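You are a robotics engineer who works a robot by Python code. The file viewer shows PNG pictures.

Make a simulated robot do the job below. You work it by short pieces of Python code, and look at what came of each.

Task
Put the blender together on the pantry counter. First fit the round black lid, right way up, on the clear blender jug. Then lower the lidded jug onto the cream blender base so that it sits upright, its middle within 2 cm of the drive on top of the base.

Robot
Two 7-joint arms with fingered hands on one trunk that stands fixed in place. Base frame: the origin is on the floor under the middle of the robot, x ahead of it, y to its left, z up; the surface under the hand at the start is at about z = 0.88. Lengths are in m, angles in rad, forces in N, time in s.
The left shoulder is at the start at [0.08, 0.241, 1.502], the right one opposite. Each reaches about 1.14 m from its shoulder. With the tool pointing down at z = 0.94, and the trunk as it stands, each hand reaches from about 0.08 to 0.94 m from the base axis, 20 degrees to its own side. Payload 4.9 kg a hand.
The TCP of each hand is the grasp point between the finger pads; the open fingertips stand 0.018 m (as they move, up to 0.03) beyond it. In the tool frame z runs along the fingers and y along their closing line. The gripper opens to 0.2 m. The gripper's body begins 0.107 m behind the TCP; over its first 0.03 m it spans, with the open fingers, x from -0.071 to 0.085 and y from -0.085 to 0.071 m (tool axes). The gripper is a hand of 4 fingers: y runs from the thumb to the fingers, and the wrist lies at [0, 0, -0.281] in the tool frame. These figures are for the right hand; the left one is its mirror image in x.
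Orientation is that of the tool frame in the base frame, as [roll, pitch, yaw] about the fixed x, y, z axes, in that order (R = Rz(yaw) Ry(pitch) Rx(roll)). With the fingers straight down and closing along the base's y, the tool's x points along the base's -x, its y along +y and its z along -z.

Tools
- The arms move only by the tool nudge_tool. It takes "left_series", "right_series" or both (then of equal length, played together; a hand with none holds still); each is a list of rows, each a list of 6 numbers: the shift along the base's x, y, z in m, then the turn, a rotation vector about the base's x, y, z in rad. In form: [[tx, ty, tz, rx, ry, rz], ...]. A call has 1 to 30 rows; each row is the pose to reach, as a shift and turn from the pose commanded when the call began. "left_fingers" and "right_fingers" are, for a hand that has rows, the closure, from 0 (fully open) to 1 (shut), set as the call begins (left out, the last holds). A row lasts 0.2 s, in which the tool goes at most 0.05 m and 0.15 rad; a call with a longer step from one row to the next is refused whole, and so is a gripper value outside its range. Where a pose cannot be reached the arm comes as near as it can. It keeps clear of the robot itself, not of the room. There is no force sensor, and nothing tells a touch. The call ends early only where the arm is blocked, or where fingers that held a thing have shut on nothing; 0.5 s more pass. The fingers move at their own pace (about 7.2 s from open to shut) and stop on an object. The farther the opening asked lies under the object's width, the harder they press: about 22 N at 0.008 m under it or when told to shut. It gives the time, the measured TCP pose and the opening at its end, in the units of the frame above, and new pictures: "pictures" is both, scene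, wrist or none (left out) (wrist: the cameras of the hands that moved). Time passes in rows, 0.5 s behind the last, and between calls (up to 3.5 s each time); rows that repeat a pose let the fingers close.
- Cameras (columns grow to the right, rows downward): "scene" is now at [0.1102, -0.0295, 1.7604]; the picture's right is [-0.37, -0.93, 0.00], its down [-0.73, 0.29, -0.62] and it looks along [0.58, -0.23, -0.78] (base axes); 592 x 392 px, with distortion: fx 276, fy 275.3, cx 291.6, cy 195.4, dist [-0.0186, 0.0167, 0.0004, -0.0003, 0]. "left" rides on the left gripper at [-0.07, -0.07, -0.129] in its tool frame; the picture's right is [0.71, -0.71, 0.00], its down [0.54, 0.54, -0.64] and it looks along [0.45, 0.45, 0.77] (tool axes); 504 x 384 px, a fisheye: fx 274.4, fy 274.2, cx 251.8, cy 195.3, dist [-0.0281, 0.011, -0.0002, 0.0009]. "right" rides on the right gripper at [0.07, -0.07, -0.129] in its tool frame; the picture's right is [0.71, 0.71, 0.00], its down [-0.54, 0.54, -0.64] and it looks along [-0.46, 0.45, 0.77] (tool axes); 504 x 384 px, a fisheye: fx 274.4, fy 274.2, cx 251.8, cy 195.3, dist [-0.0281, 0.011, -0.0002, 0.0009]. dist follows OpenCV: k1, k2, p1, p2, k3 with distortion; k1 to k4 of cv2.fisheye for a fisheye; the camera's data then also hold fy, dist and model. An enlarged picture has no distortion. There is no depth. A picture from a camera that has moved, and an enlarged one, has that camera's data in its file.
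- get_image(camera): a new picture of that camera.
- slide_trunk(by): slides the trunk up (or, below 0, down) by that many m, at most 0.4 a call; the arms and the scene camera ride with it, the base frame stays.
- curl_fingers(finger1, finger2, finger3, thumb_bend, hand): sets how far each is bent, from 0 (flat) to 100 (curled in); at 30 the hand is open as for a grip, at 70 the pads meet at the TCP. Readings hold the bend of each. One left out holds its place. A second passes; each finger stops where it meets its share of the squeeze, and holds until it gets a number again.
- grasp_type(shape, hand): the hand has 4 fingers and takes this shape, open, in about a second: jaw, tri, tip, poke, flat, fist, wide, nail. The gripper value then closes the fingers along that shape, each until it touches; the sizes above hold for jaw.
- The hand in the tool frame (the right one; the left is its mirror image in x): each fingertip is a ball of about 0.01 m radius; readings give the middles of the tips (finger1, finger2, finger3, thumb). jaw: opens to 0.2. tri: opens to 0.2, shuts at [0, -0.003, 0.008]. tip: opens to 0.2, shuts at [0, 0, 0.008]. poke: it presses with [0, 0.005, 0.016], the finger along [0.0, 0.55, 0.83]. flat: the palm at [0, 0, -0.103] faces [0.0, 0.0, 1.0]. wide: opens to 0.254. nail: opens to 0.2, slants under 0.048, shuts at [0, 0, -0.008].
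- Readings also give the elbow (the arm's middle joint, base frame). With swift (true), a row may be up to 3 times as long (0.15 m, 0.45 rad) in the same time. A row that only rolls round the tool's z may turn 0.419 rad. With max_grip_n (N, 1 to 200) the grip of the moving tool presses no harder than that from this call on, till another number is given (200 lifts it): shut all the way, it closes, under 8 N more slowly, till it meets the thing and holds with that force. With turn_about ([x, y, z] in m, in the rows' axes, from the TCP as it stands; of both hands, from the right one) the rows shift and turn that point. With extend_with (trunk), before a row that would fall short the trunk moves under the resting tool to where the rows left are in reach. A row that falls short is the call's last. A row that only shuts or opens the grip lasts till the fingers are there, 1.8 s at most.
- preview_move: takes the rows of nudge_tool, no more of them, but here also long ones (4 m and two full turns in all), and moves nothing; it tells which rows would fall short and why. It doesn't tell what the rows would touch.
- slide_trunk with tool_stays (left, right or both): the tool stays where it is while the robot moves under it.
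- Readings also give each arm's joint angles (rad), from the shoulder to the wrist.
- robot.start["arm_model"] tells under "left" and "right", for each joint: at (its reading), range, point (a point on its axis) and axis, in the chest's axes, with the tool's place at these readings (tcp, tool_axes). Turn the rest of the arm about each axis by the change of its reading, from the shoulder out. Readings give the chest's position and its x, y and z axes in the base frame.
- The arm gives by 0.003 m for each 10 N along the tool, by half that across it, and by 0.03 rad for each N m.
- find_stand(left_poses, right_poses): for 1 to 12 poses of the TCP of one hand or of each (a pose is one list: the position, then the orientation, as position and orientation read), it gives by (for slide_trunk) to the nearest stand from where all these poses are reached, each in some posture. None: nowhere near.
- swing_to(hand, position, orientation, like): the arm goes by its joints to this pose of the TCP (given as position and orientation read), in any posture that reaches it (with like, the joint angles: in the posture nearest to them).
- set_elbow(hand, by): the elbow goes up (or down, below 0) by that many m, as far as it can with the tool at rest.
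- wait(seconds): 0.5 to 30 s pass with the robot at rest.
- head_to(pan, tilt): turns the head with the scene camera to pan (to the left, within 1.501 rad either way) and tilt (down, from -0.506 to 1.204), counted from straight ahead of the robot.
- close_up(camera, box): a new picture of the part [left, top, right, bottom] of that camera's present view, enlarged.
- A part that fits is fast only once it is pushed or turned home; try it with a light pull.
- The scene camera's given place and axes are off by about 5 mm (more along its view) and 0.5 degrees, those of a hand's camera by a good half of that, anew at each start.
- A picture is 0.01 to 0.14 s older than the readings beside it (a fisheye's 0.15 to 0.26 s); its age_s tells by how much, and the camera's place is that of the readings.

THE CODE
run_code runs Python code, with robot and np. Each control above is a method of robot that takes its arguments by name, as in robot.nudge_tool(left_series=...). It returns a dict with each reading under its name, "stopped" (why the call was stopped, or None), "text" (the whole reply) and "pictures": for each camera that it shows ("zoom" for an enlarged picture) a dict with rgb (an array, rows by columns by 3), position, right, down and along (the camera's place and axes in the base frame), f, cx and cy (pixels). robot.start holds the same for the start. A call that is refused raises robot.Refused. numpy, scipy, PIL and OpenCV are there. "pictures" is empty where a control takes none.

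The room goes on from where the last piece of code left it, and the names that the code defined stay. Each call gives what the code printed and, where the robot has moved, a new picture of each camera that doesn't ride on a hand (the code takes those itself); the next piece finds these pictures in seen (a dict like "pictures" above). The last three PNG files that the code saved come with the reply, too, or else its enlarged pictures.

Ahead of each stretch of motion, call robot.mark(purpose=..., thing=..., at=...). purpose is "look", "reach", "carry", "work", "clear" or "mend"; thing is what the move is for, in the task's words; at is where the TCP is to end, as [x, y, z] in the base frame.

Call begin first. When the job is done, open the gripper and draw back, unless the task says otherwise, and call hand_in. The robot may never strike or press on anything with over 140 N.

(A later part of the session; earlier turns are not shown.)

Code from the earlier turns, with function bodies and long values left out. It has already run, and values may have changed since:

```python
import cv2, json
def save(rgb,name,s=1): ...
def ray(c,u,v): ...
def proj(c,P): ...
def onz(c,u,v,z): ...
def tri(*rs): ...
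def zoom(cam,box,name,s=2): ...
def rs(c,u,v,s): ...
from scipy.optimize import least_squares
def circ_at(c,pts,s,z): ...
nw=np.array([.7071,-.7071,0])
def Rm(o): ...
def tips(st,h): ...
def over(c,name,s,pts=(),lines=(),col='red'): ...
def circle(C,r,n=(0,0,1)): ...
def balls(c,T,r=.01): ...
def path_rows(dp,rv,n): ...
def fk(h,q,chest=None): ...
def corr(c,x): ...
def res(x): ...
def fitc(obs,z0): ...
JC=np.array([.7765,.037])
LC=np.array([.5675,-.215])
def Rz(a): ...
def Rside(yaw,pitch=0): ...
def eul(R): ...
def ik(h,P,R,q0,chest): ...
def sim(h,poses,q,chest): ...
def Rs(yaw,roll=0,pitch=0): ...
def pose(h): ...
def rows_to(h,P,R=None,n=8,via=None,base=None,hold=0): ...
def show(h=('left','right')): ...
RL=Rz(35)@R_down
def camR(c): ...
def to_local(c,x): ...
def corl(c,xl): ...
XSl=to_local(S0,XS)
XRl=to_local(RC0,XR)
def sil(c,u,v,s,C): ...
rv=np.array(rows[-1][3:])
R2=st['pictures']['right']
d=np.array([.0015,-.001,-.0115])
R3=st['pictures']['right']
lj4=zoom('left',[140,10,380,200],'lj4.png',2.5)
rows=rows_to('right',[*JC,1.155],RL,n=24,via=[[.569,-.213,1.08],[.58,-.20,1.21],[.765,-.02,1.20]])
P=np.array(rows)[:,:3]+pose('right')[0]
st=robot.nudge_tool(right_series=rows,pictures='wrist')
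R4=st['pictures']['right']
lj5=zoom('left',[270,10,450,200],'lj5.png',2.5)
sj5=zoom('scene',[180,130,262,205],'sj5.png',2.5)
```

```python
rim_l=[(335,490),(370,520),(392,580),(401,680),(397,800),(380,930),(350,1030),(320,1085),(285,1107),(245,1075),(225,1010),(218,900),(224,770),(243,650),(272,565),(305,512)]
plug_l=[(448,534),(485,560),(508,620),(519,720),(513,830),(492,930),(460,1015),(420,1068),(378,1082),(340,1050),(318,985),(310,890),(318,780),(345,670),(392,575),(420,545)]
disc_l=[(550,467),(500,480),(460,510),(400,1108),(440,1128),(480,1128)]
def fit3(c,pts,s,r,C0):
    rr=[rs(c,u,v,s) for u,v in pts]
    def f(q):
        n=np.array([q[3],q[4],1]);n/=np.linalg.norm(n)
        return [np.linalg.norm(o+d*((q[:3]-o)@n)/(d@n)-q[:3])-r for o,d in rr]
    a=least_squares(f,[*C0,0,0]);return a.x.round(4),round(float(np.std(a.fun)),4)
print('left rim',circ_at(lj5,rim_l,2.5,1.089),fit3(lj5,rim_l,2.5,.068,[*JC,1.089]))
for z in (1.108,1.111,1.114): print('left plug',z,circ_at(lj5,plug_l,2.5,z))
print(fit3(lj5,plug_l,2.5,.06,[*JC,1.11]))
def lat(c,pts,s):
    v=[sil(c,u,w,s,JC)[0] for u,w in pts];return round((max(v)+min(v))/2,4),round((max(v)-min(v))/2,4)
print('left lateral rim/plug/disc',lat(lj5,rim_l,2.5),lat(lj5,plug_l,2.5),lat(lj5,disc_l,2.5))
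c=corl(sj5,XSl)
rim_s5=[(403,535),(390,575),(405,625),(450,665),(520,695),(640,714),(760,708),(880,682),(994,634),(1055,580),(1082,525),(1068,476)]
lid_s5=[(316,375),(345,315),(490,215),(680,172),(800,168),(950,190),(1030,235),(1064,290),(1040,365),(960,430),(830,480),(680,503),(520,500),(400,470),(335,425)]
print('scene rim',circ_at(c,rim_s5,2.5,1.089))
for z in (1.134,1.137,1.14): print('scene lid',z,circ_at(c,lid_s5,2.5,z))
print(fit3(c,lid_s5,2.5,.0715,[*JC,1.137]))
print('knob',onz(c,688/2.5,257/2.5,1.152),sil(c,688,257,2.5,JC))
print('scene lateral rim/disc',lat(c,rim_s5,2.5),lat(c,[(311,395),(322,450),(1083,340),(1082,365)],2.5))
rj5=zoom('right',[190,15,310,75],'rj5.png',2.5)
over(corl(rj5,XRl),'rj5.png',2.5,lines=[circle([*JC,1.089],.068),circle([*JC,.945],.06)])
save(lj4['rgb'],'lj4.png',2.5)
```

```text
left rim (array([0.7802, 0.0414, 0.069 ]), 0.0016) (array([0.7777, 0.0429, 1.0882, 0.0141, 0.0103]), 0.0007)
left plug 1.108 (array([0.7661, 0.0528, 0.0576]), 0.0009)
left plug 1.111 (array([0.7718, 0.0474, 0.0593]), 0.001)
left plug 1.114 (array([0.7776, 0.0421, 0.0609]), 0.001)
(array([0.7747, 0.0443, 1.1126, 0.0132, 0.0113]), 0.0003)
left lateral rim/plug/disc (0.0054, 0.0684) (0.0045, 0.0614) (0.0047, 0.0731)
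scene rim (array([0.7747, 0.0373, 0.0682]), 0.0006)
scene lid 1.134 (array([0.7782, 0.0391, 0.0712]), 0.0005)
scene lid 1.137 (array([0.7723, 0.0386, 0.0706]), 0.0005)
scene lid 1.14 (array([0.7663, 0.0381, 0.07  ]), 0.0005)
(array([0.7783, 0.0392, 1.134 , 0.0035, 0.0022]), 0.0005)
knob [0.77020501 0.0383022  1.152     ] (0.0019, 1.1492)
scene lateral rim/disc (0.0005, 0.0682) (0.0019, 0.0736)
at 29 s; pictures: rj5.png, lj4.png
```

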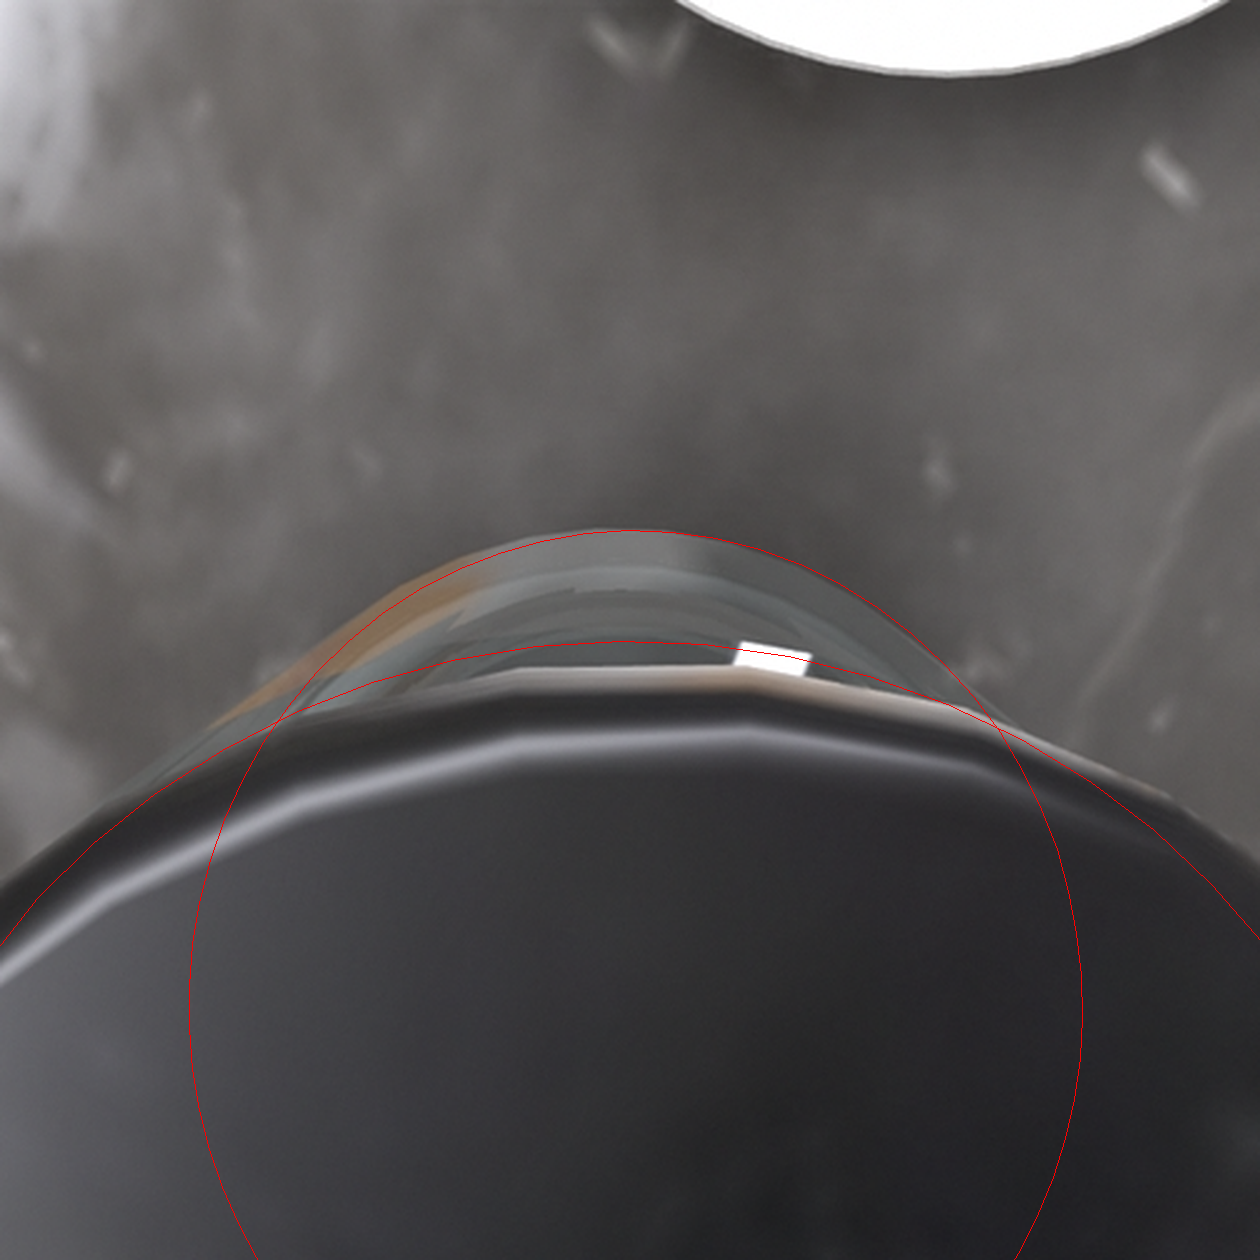

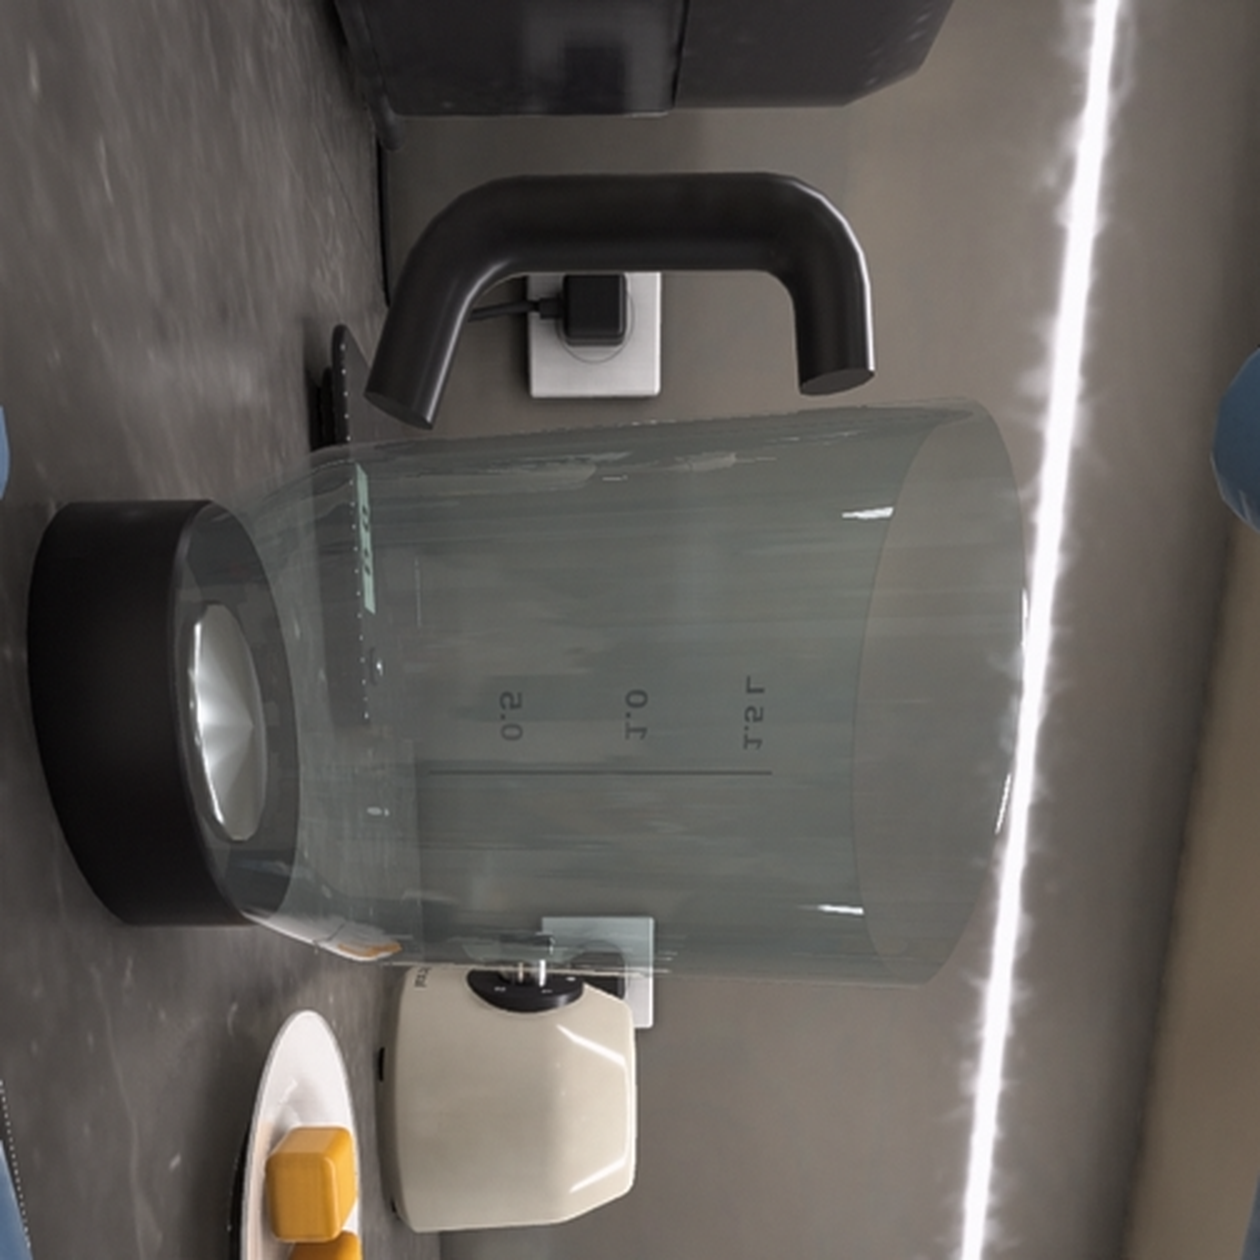

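```python
for u,v in [(965,397),(440,436),(330,450),(215,500),(70,503),(925,984),(365,961),(250,923),(130,921)]: print(u,v,sil(lj4,u,v,2.5,JC))
rows=[[.0018,-.001,-.005,0,0,0]]+[[.0025,-.0013,z,0,0,0] for z in (-.012,-.019,-.025,-.030,-.034,-.037,-.039)]
st=robot.nudge_tool(right_series=rows,pictures='wrist');show('right')
lj6=zoom('left',[270,20,400,180],'lj6.png',2.5)
sj6=zoom('scene',[180,130,262,205],'sj6.png',2.5)
```

```text
965 397 (0.0762, 1.0879)
440 436 (0.0692, 0.9718)
330 450 (0.0665, 0.9466)
215 500 (0.0567, 0.9183)
70 503 (0.0561, 0.8844)
925 984 (-0.06, 1.0943)
365 961 (-0.0536, 0.946)
250 923 (-0.0435, 0.9155)
130 921 (-0.0429, 0.8838)
t 31.3 stopped None
right [0.7787, 0.0365, 1.1175] [3.141, -0.006, -2.532] w 0.0478 bend [62.0, 62.0, 62.0, 60.0] 
  q [0.166, 1.915, -1.583, 1.082, -1.258, 1.719, 1.899] elbow [0.5032, -0.2706, 1.3278] 
  tips [[0.0326, 0.0, 0.0067], [-0.0005, 0.0311, 0.0075], [-0.032, -0.0004, 0.0075], [0.0007, -0.0317, 0.0071]]
["right joints allow a turn about the tool's z of: [1.222, -4.887]", 'trunk travel left (down, up): [-0.197, 0.643]', 'chest position: [0.0052, 0.0012, 1.1784]', 'head pan, tilt: [-0.201, 0.618]']
at 31 s; pictures: scene, lj6.png, sj6.png
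```

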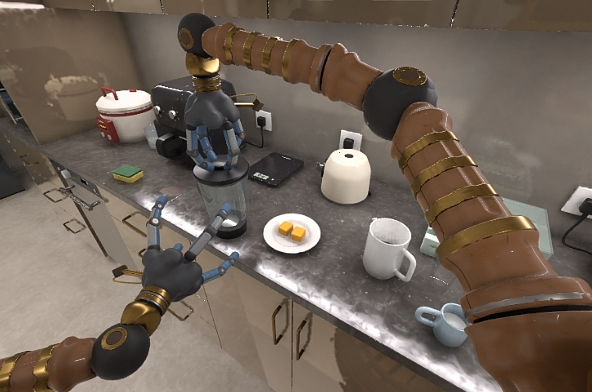

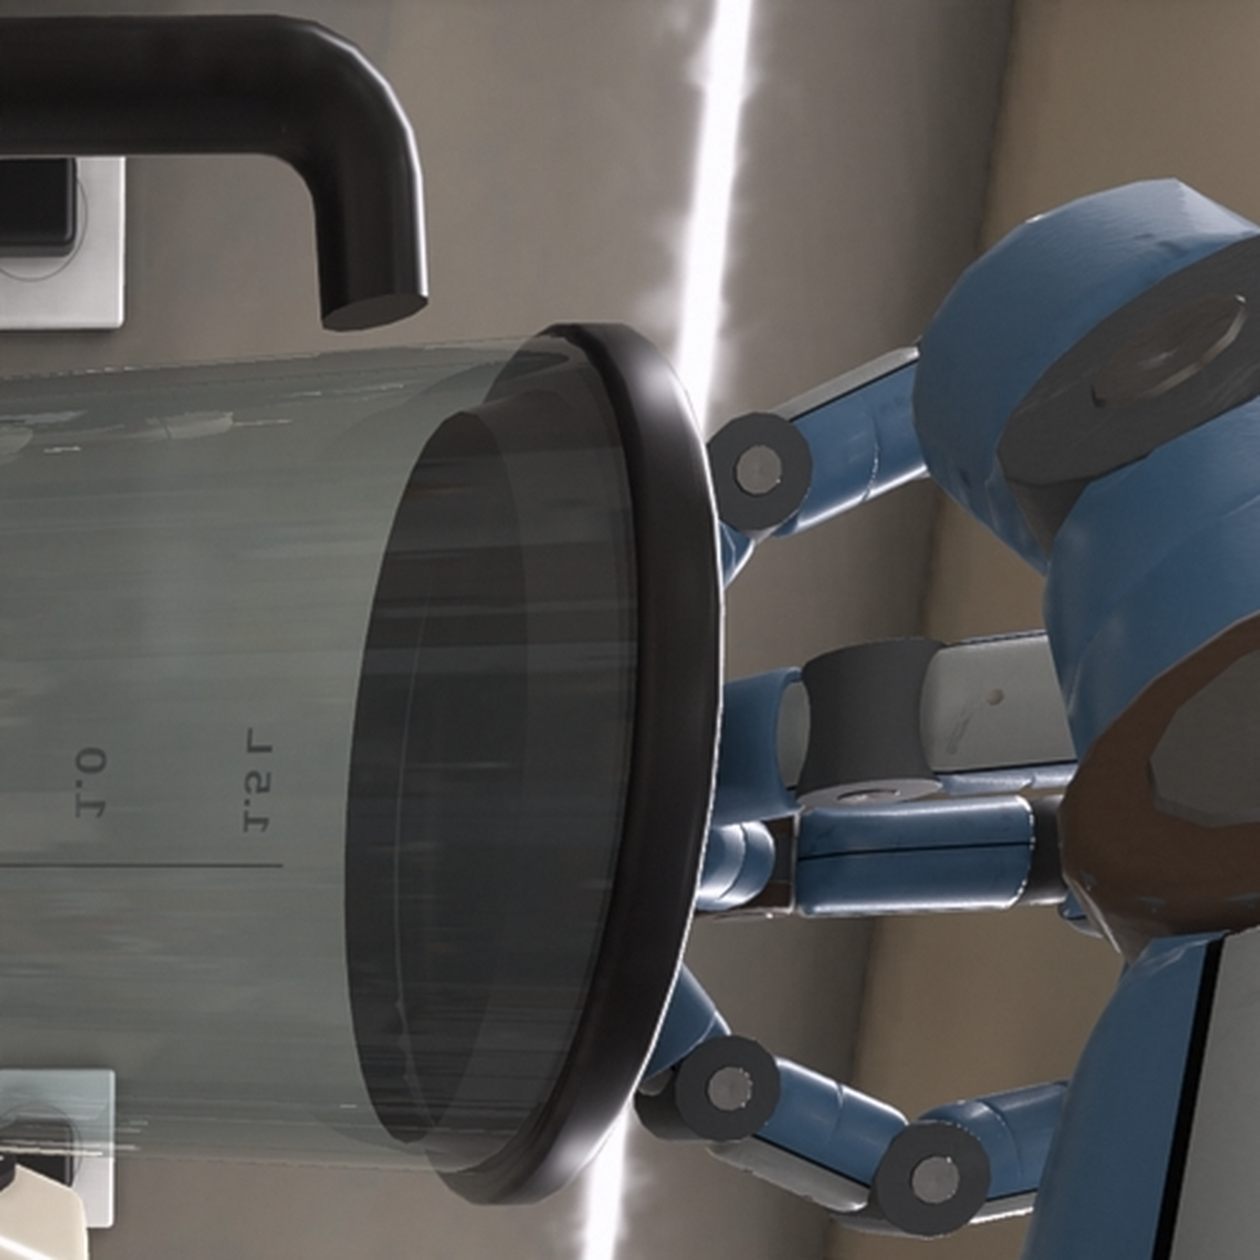

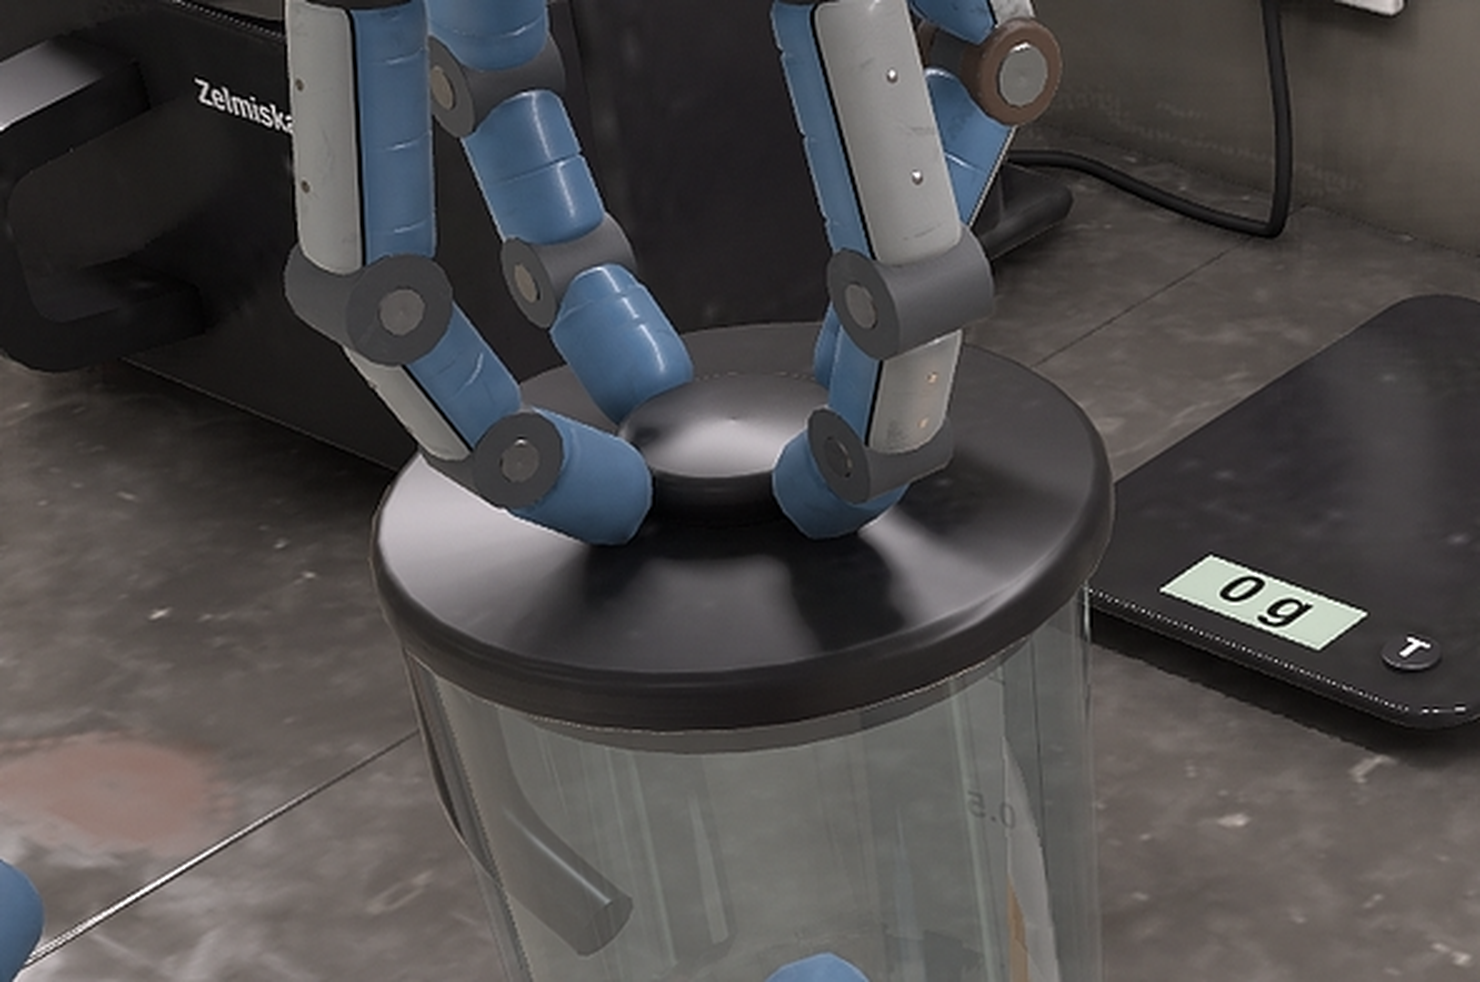

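```python
fullA=zoom('left',[140,10,380,200],'fa.png',2.5)
robot.mark(purpose='work',thing='round black lid',at=[.778,.037,1.113])
st=robot.nudge_tool(right_series=[[0,0,z,0,0,0] for z in (-.003,-.006,-.008,-.010)],pictures='wrist');show('right')
fullB=zoom('left',[140,10,380,200],'fb.png',2.5)
lj7=zoom('left',[270,20,400,180],'lj7.png',2.5)
sj7=zoom('scene',[180,130,262,205],'sj7.png',2.5)
```

```text
t 32.3 stopped None
right [0.7778, 0.0359, 1.1169] [-3.139, 0.001, -2.531] w 0.0488 bend [62.0, 62.0, 62.0, 60.0] 
  q [0.168, 1.913, -1.585, 1.087, -1.262, 1.714, 1.899] elbow [0.4997, -0.269, 1.3271] 
  tips [[0.0303, -0.0017, 0.0073], [0.0002, 0.0294, 0.007], [-0.032, -0.0004, 0.0075], [-0.0002, -0.0332, 0.0068]]
["right joints allow a turn about the tool's z of: [1.047, -4.887]", 'trunk travel left (down, up): [-0.197, 0.643]', 'chest position: [0.0046, 0.0011, 1.1791]', 'head pan, tilt: [-0.201, 0.618]']
at 32 s; pictures: scene, fb.png, lj7.png, sj7.png
```

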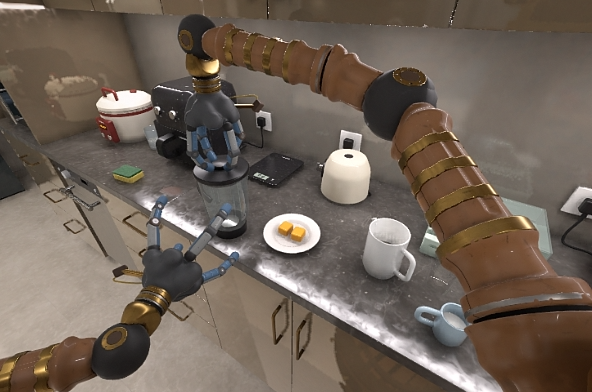

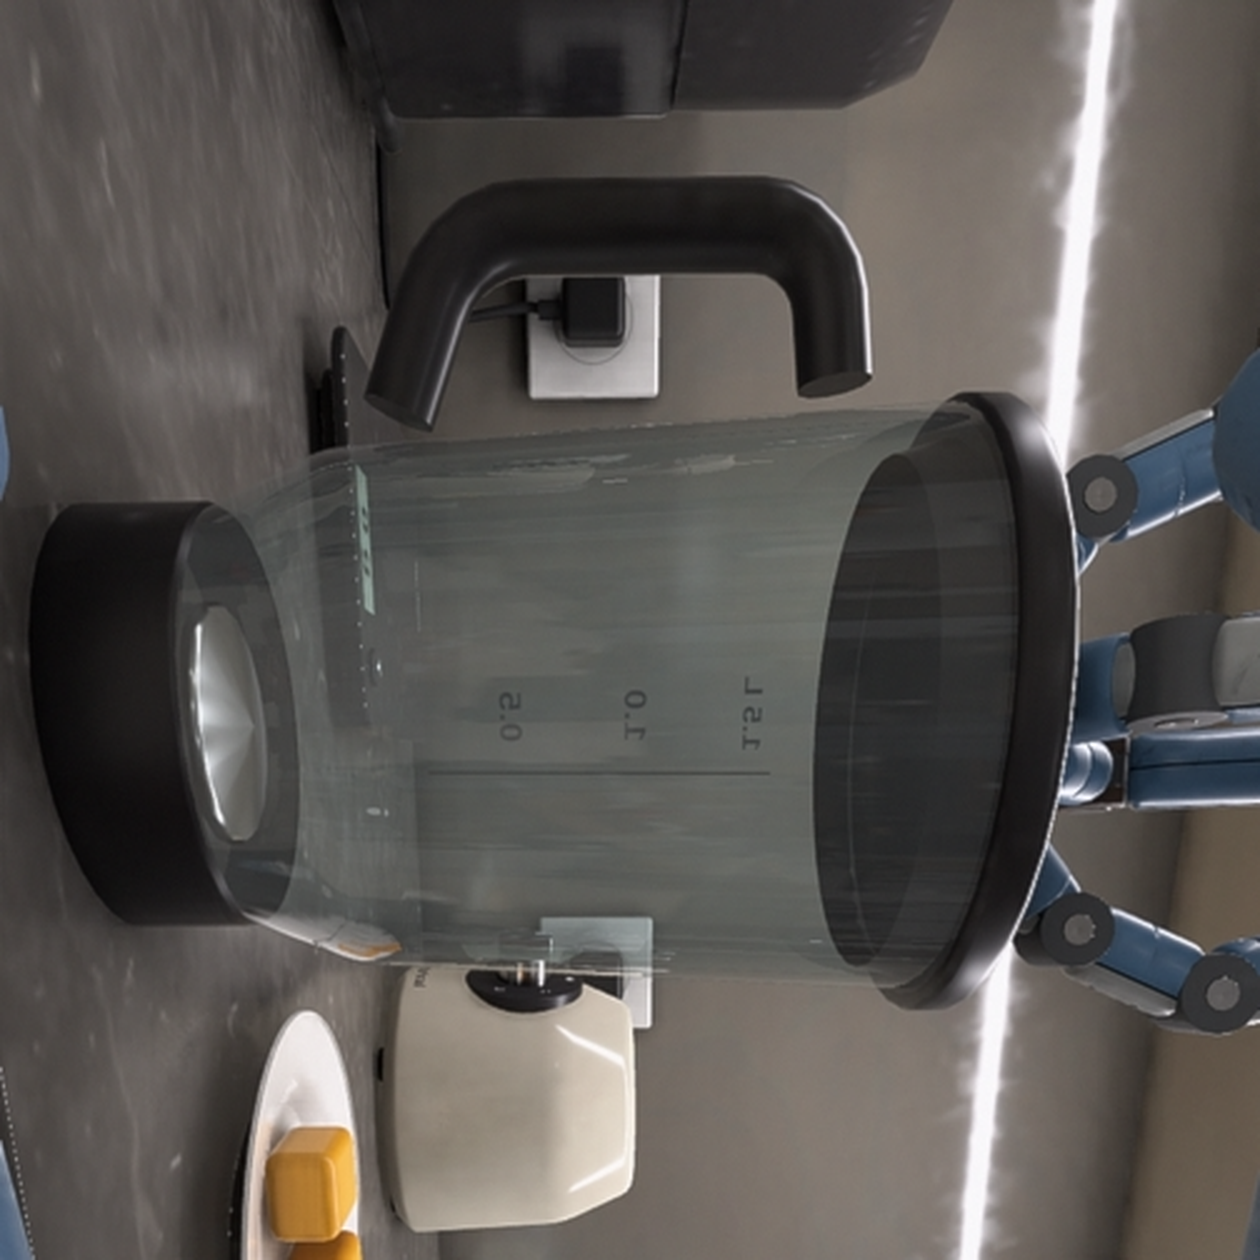

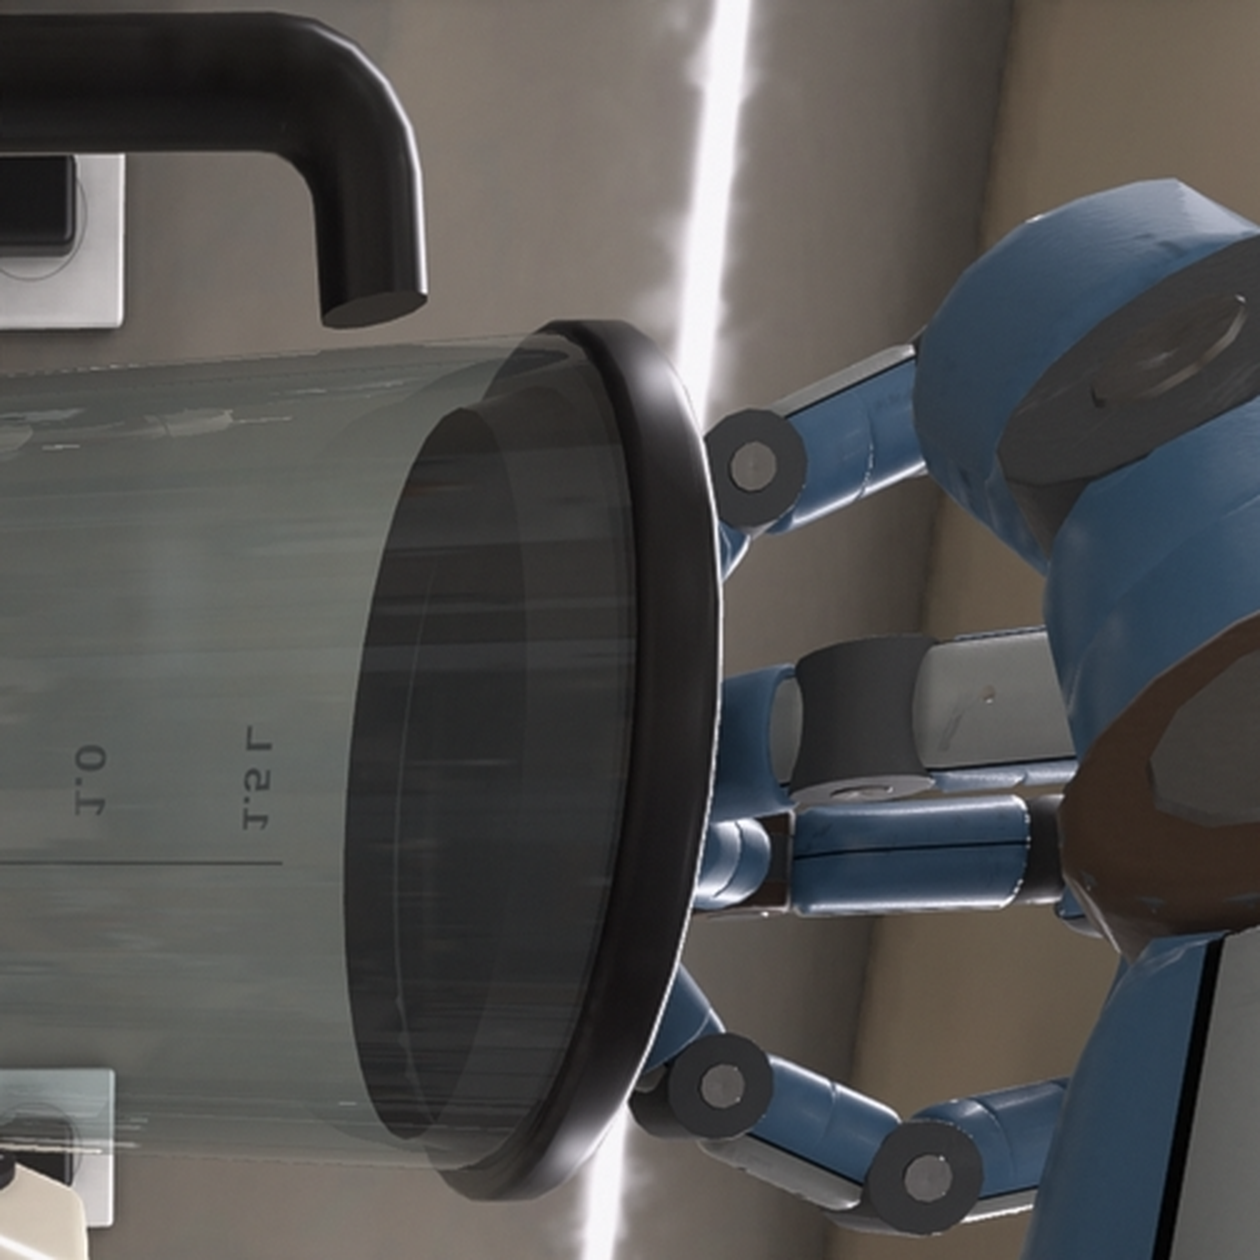

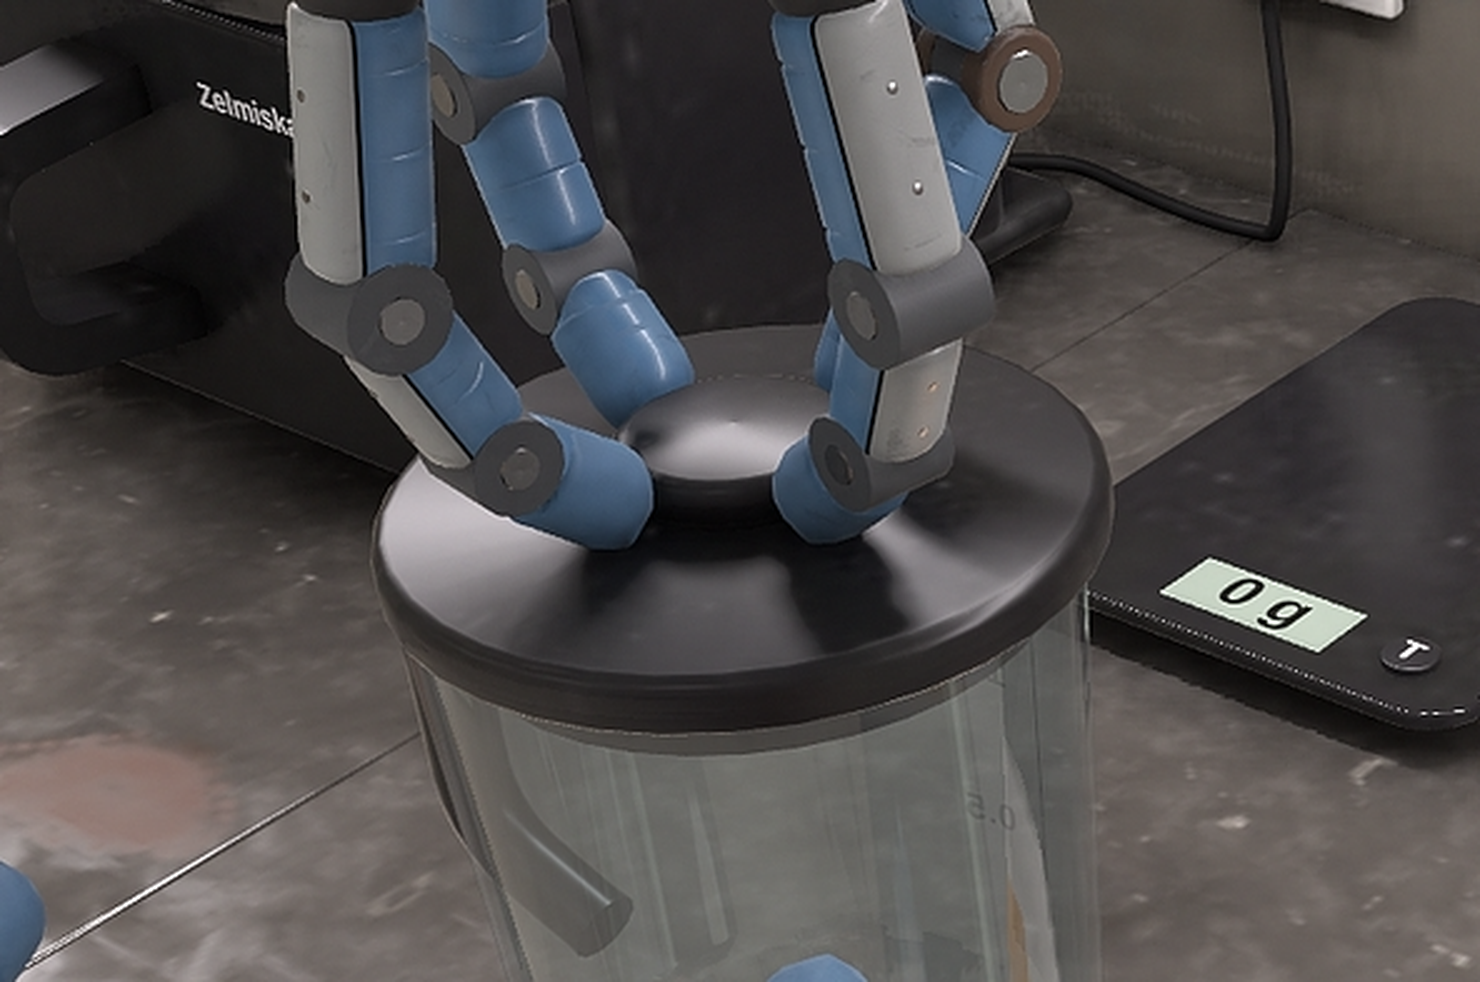

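```python
robot.mark(purpose='work',thing='round black lid',at=[.778,.037,1.121])
st=robot.nudge_tool(right_series=[[0,0,z,0,0,0] for z in (.006,.011,.0135,.0155)],pictures='wrist');show('right')
fullC=zoom('left',[140,10,380,200],'fc.png',2.5)
lj8=zoom('left',[270,20,400,180],'lj8.png',2.5)
def shift(a,b,box,s=2.5):
    x0,y0,x1,y1=[int(v/s) for v in box]
    A=cv2.cvtColor(np.asarray(a['rgb']).astype(np.uint8),cv2.COLOR_RGB2GRAY);B=cv2.cvtColor(np.asarray(b['rgb']).astype(np.uint8),cv2.COLOR_RGB2GRAY)
    A=cv2.resize(A,None,fx=4,fy=4,interpolation=cv2.INTER_CUBIC);B=cv2.resize(B,None,fx=4,fy=4,interpolation=cv2.INTER_CUBIC)
    r=cv2.matchTemplate(B,A[4*y0:4*y1,4*x0:4*x1],cv2.TM_CCOEFF_NORMED);_,m,_,l=cv2.minMaxLoc(r)
    return (l[0]/4-x0,l[1]/4-y0,round(m,3))
print('f',lj8['f'],'handle',shift(lj7,lj8,[290,200,450,345]),'lid',shift(lj7,lj8,[330,700,385,1000]),'socket',shift(lj7,lj8,[20,200,150,340]))
```

```text
t 33.5 stopped None
right [0.7785, 0.0358, 1.1219] [-3.14, -0.005, -2.53] w 0.0477 bend [62.0, 62.0, 62.0, 60.0] 
  q [0.166, 1.922, -1.581, 1.082, -1.255, 1.724, 1.899] elbow [0.5011, -0.2704, 1.3328] 
  tips [[0.0318, -0.0004, 0.0075], [0.001, 0.0306, 0.0084], [-0.032, -0.0004, 0.0075], [-0.0002, -0.0332, 0.0068]]
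["right joints allow a turn about the tool's z of: [1.222, -4.887]", 'trunk travel left (down, up): [-0.197, 0.643]', 'chest position: [0.0061, 0.0022, 1.1778]', 'head pan, tilt: [-0.201, 0.618]']
f 620.7 handle (-0.5, -0.25, 0.998) lid (6.5, 3.25, 0.995) socket (0.0, -0.25, 0.999)
at 34 s; pictures: scene, fc.png, lj8.png
```

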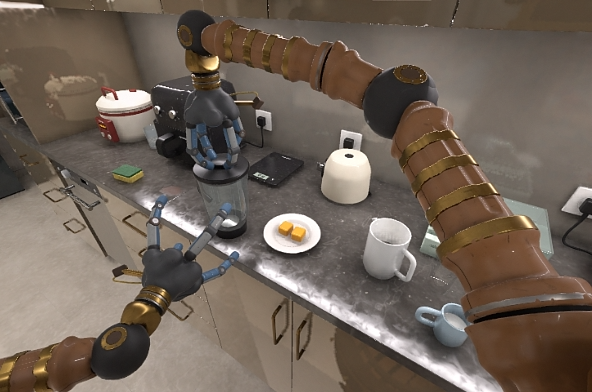

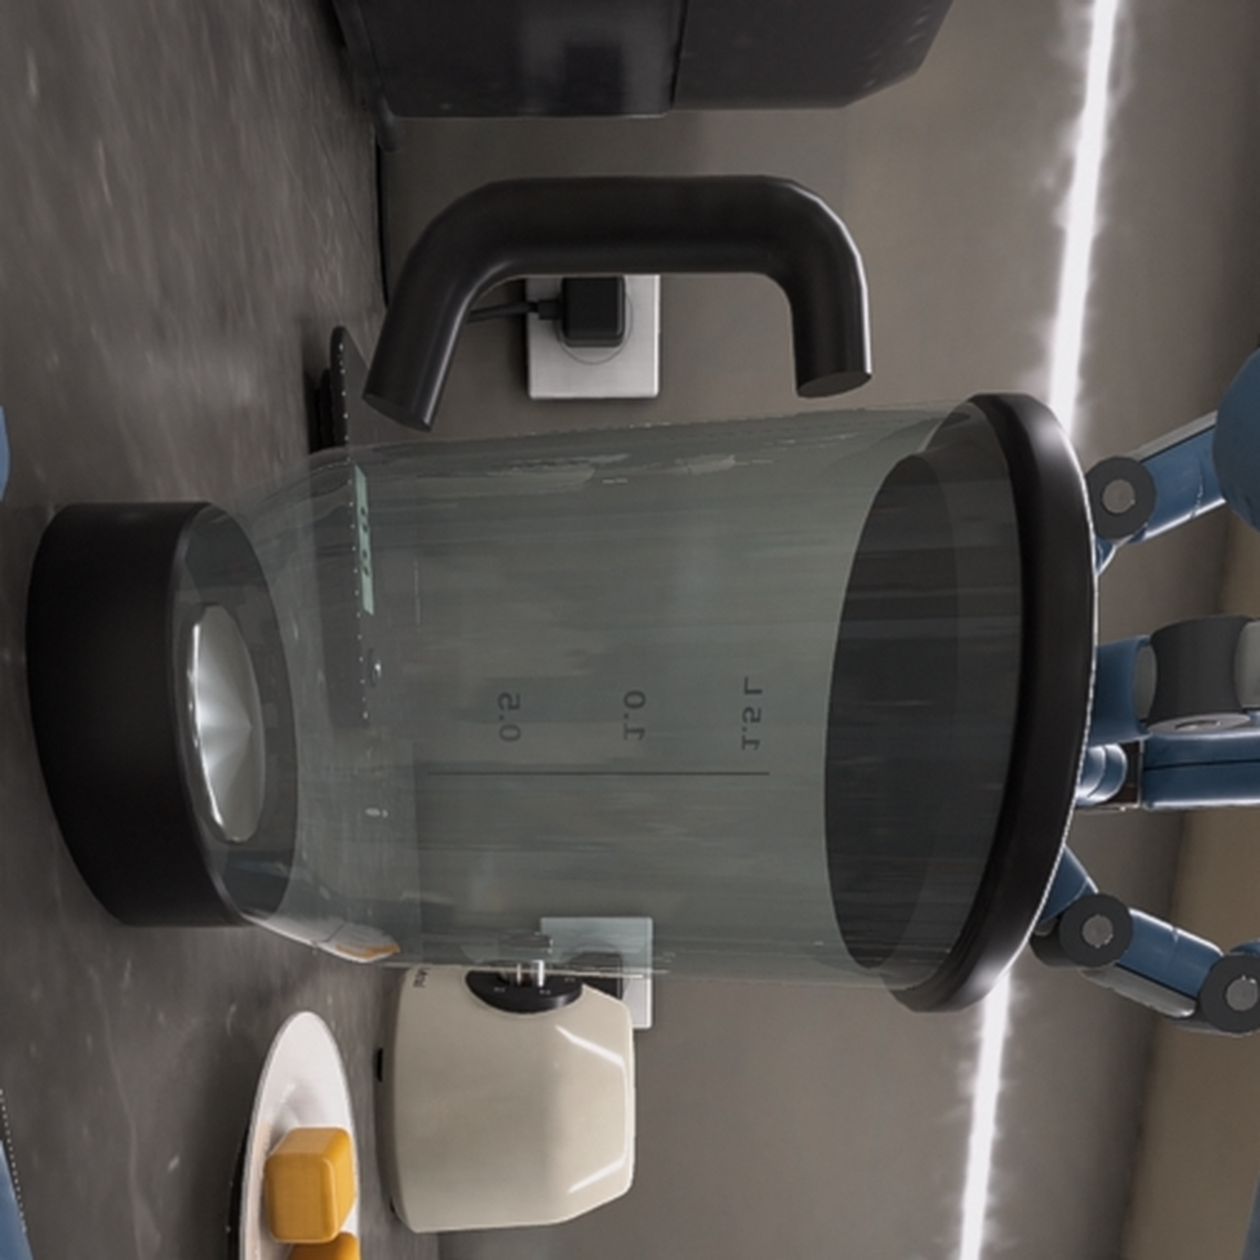

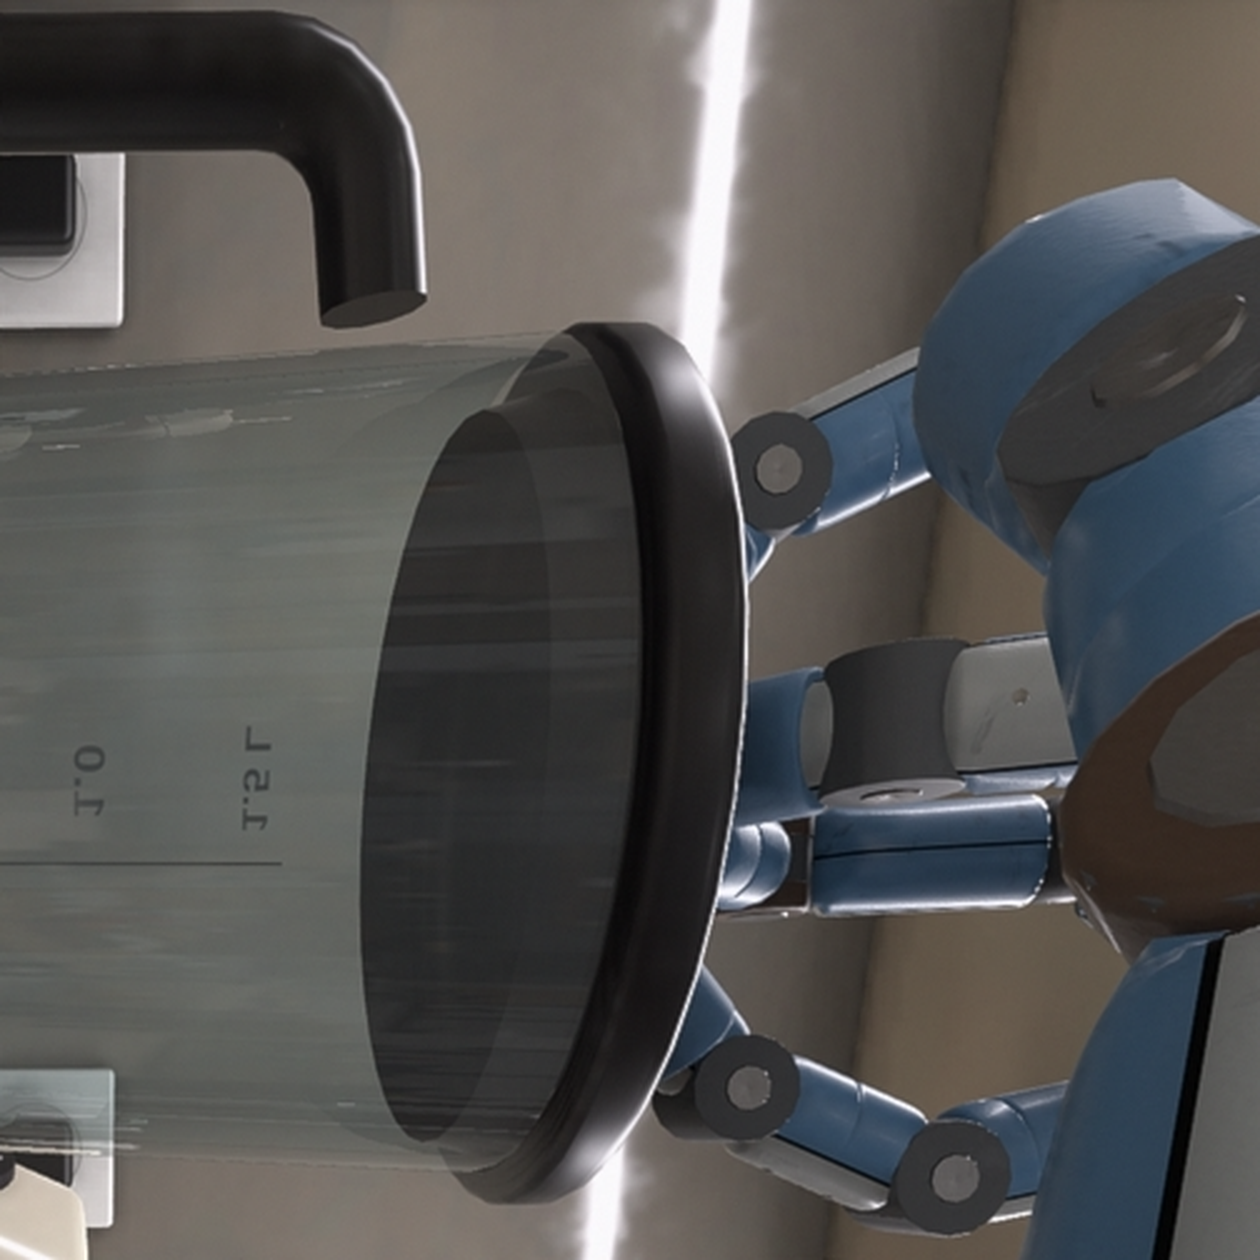

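```python
sj8=zoom('scene',[180,130,262,205],'sj8.png',2.5)
box=[425,240,500,320]
for n,c,cmd,C in (('free',sj5,1.155,np.array([.7758,.0383])),('in',sj6,1.116,np.array([.7783,.037])),('press',sj7,1.106,np.array([.7783,.037])),('pull',sj8,1.1215,np.array([.7783,.037]))):
    bg=shift(sj5,c,[1160,550,1450,680]);k=shift(sj6,c,[655,395,775,490])
    u,v=733+2.5*(k[0]-bg[0]),420+2.5*(k[1]-bg[1])
    z=sil(corl(sj5,XSl),u,v,2.5,C)
    print(n,bg,k,z,'cmd-z',round(cmd-z[1],4))
for c,(a,b) in ((lj5,((519,720),(310,890))),(lj6,((528,640),(345,880))),(lj7,((527,640),(344,880))),(lj8,((552,640),(360,885)))):
    def f(q):
        return [np.linalg.norm(onz(c,(u+.5)/2.5-.5,(v+.5)/2.5-.5,q[0])[:2]-(np.array([.7775,.043])+q[1]*nw[:2]))-.0605 for u,v in (a,b)]
    print(least_squares(f,[1.09,0]).x.round(4),c['position'])
```

```text
free (0.0, 0.0, 1.0) (-18.25, -67.25, 0.99) (0.0005, 1.1506) cmd-z 0.0044
in (0.0, 0.5, 0.983) (0.0, 0.0, 1.0) (-0.0013, 1.1122) cmd-z 0.0038
press (-0.25, 1.25, 0.982) (0.0, 1.0, 0.998) (-0.0014, 1.1121) cmd-z -0.0061
pull (0.0, 0.0, 0.996) (-0.75, -7.25, 0.996) (-0.0015, 1.116) cmd-z 0.0055
[ 1.0018 -0.2342] [0.5612 0.2417 1.0018]
[1.0773 0.0069] [0.5608 0.2417 1.002 ]
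[1.0773 0.007 ] [0.5623 0.2421 1.0022]
[1.0795 0.007 ] [0.5623 0.2415 1.001 ]
at 34 s; pictures: sj8.png
```

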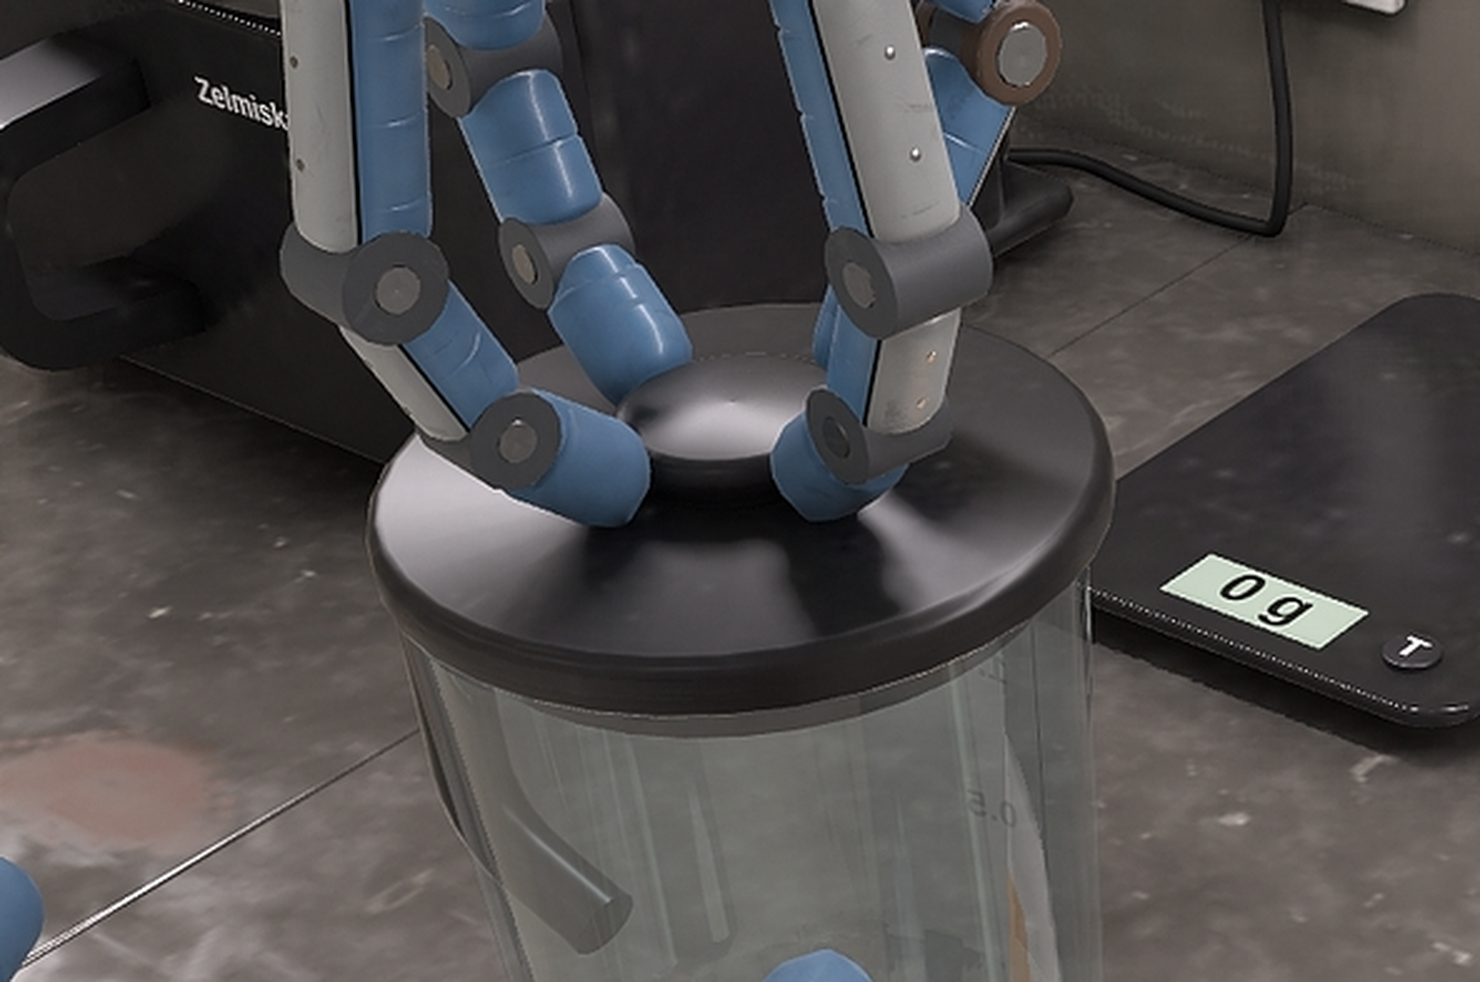

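```python
c=corl(sj5,XSl)
print('scene: disc',lat(c,[(365,525),(372,570),(1114,480),(1112,520)],2.5),'rim before',lat(c,rim_s5,2.5),'jug shift',shift(sj5,sj8,[500,800,650,960]),shift(sj5,sj8,[950,780,1030,850]))
print('left: disc',lat(lj8,[(590,323),(630,323),(500,1203),(530,1203)],2.5),'rim',lat(lj8,[(560,330),(535,333),(440,1165),(480,1172)],2.5))
```

```text
scene: disc (-0.0016, 0.0735) rim before (0.0005, 0.0682) jug shift (0.0, -0.25, 0.984) (0.0, -0.25, 0.986)
left: disc (0.0044, 0.072) rim (0.0068, 0.0687)
at 34 s; pictures: none, as the robot has not moved
```

```python
robot.mark(purpose='work',thing='round black lid',at=[.779,.038,1.115])
dx,dy=.0008,.0021
rows=[[dx*.5,dy*.5,.008,0,0,0],[dx,dy,.015,0,0,0],[dx,dy,.017,0,0,0]]+[[dx,dy,z,0,0,0] for z in (.011,.004,-.002,-.006,-.010,-.014,-.018,-.021,-.022,-.022)]
st=robot.nudge_tool(right_series=rows,pictures='wrist');show('right')
lj9=zoom('left',[270,20,400,180],'lj9.png',2.5)
sj9=zoom('scene',[180,130,262,205],'sj9.png',2.5)
print('handle',shift(lj7,lj9,[290,200,450,345]),'lid',shift(lj7,lj9,[330,700,385,1000]),'socket',shift(lj7,lj9,[20,200,150,340]))
print('bg',shift(sj5,sj9,[1160,550,1450,680]),'knob',shift(sj6,sj9,[655,395,775,490]),'jug',shift(sj5,sj9,[500,800,650,960]))
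```

```text
t 36.2 stopped None
right [0.7795, 0.0387, 1.1169] [-3.133, 0.001, -2.53] w 0.0486 bend [62.0, 62.0, 62.0, 60.0] 
  q [0.161, 1.913, -1.59, 1.08, -1.265, 1.71, 1.897] elbow [0.5061, -0.263, 1.3299] 
  tips [[0.0304, -0.0014, 0.0064], [0.0008, 0.03, 0.0063], [-0.0324, -0.0003, 0.0072], [-0.0002, -0.0332, 0.0068]]
["right joints allow a turn about the tool's z of: [1.047, -4.887]", 'trunk travel left (down, up): [-0.197, 0.643]', 'chest position: [0.0031, 0.0011, 1.1777]', 'head pan, tilt: [-0.201, 0.618]']
handle (-1.25, 0.0, 0.998) lid (-0.5, -5.0, 0.995) socket (-0.75, 0.0, 0.998)
bg (-0.5, 1.75, 0.985) knob (-4.25, 0.5, 0.997) jug (0.25, 1.25, 0.98)
at 36 s; pictures: scene, lj9.png, sj9.png
```

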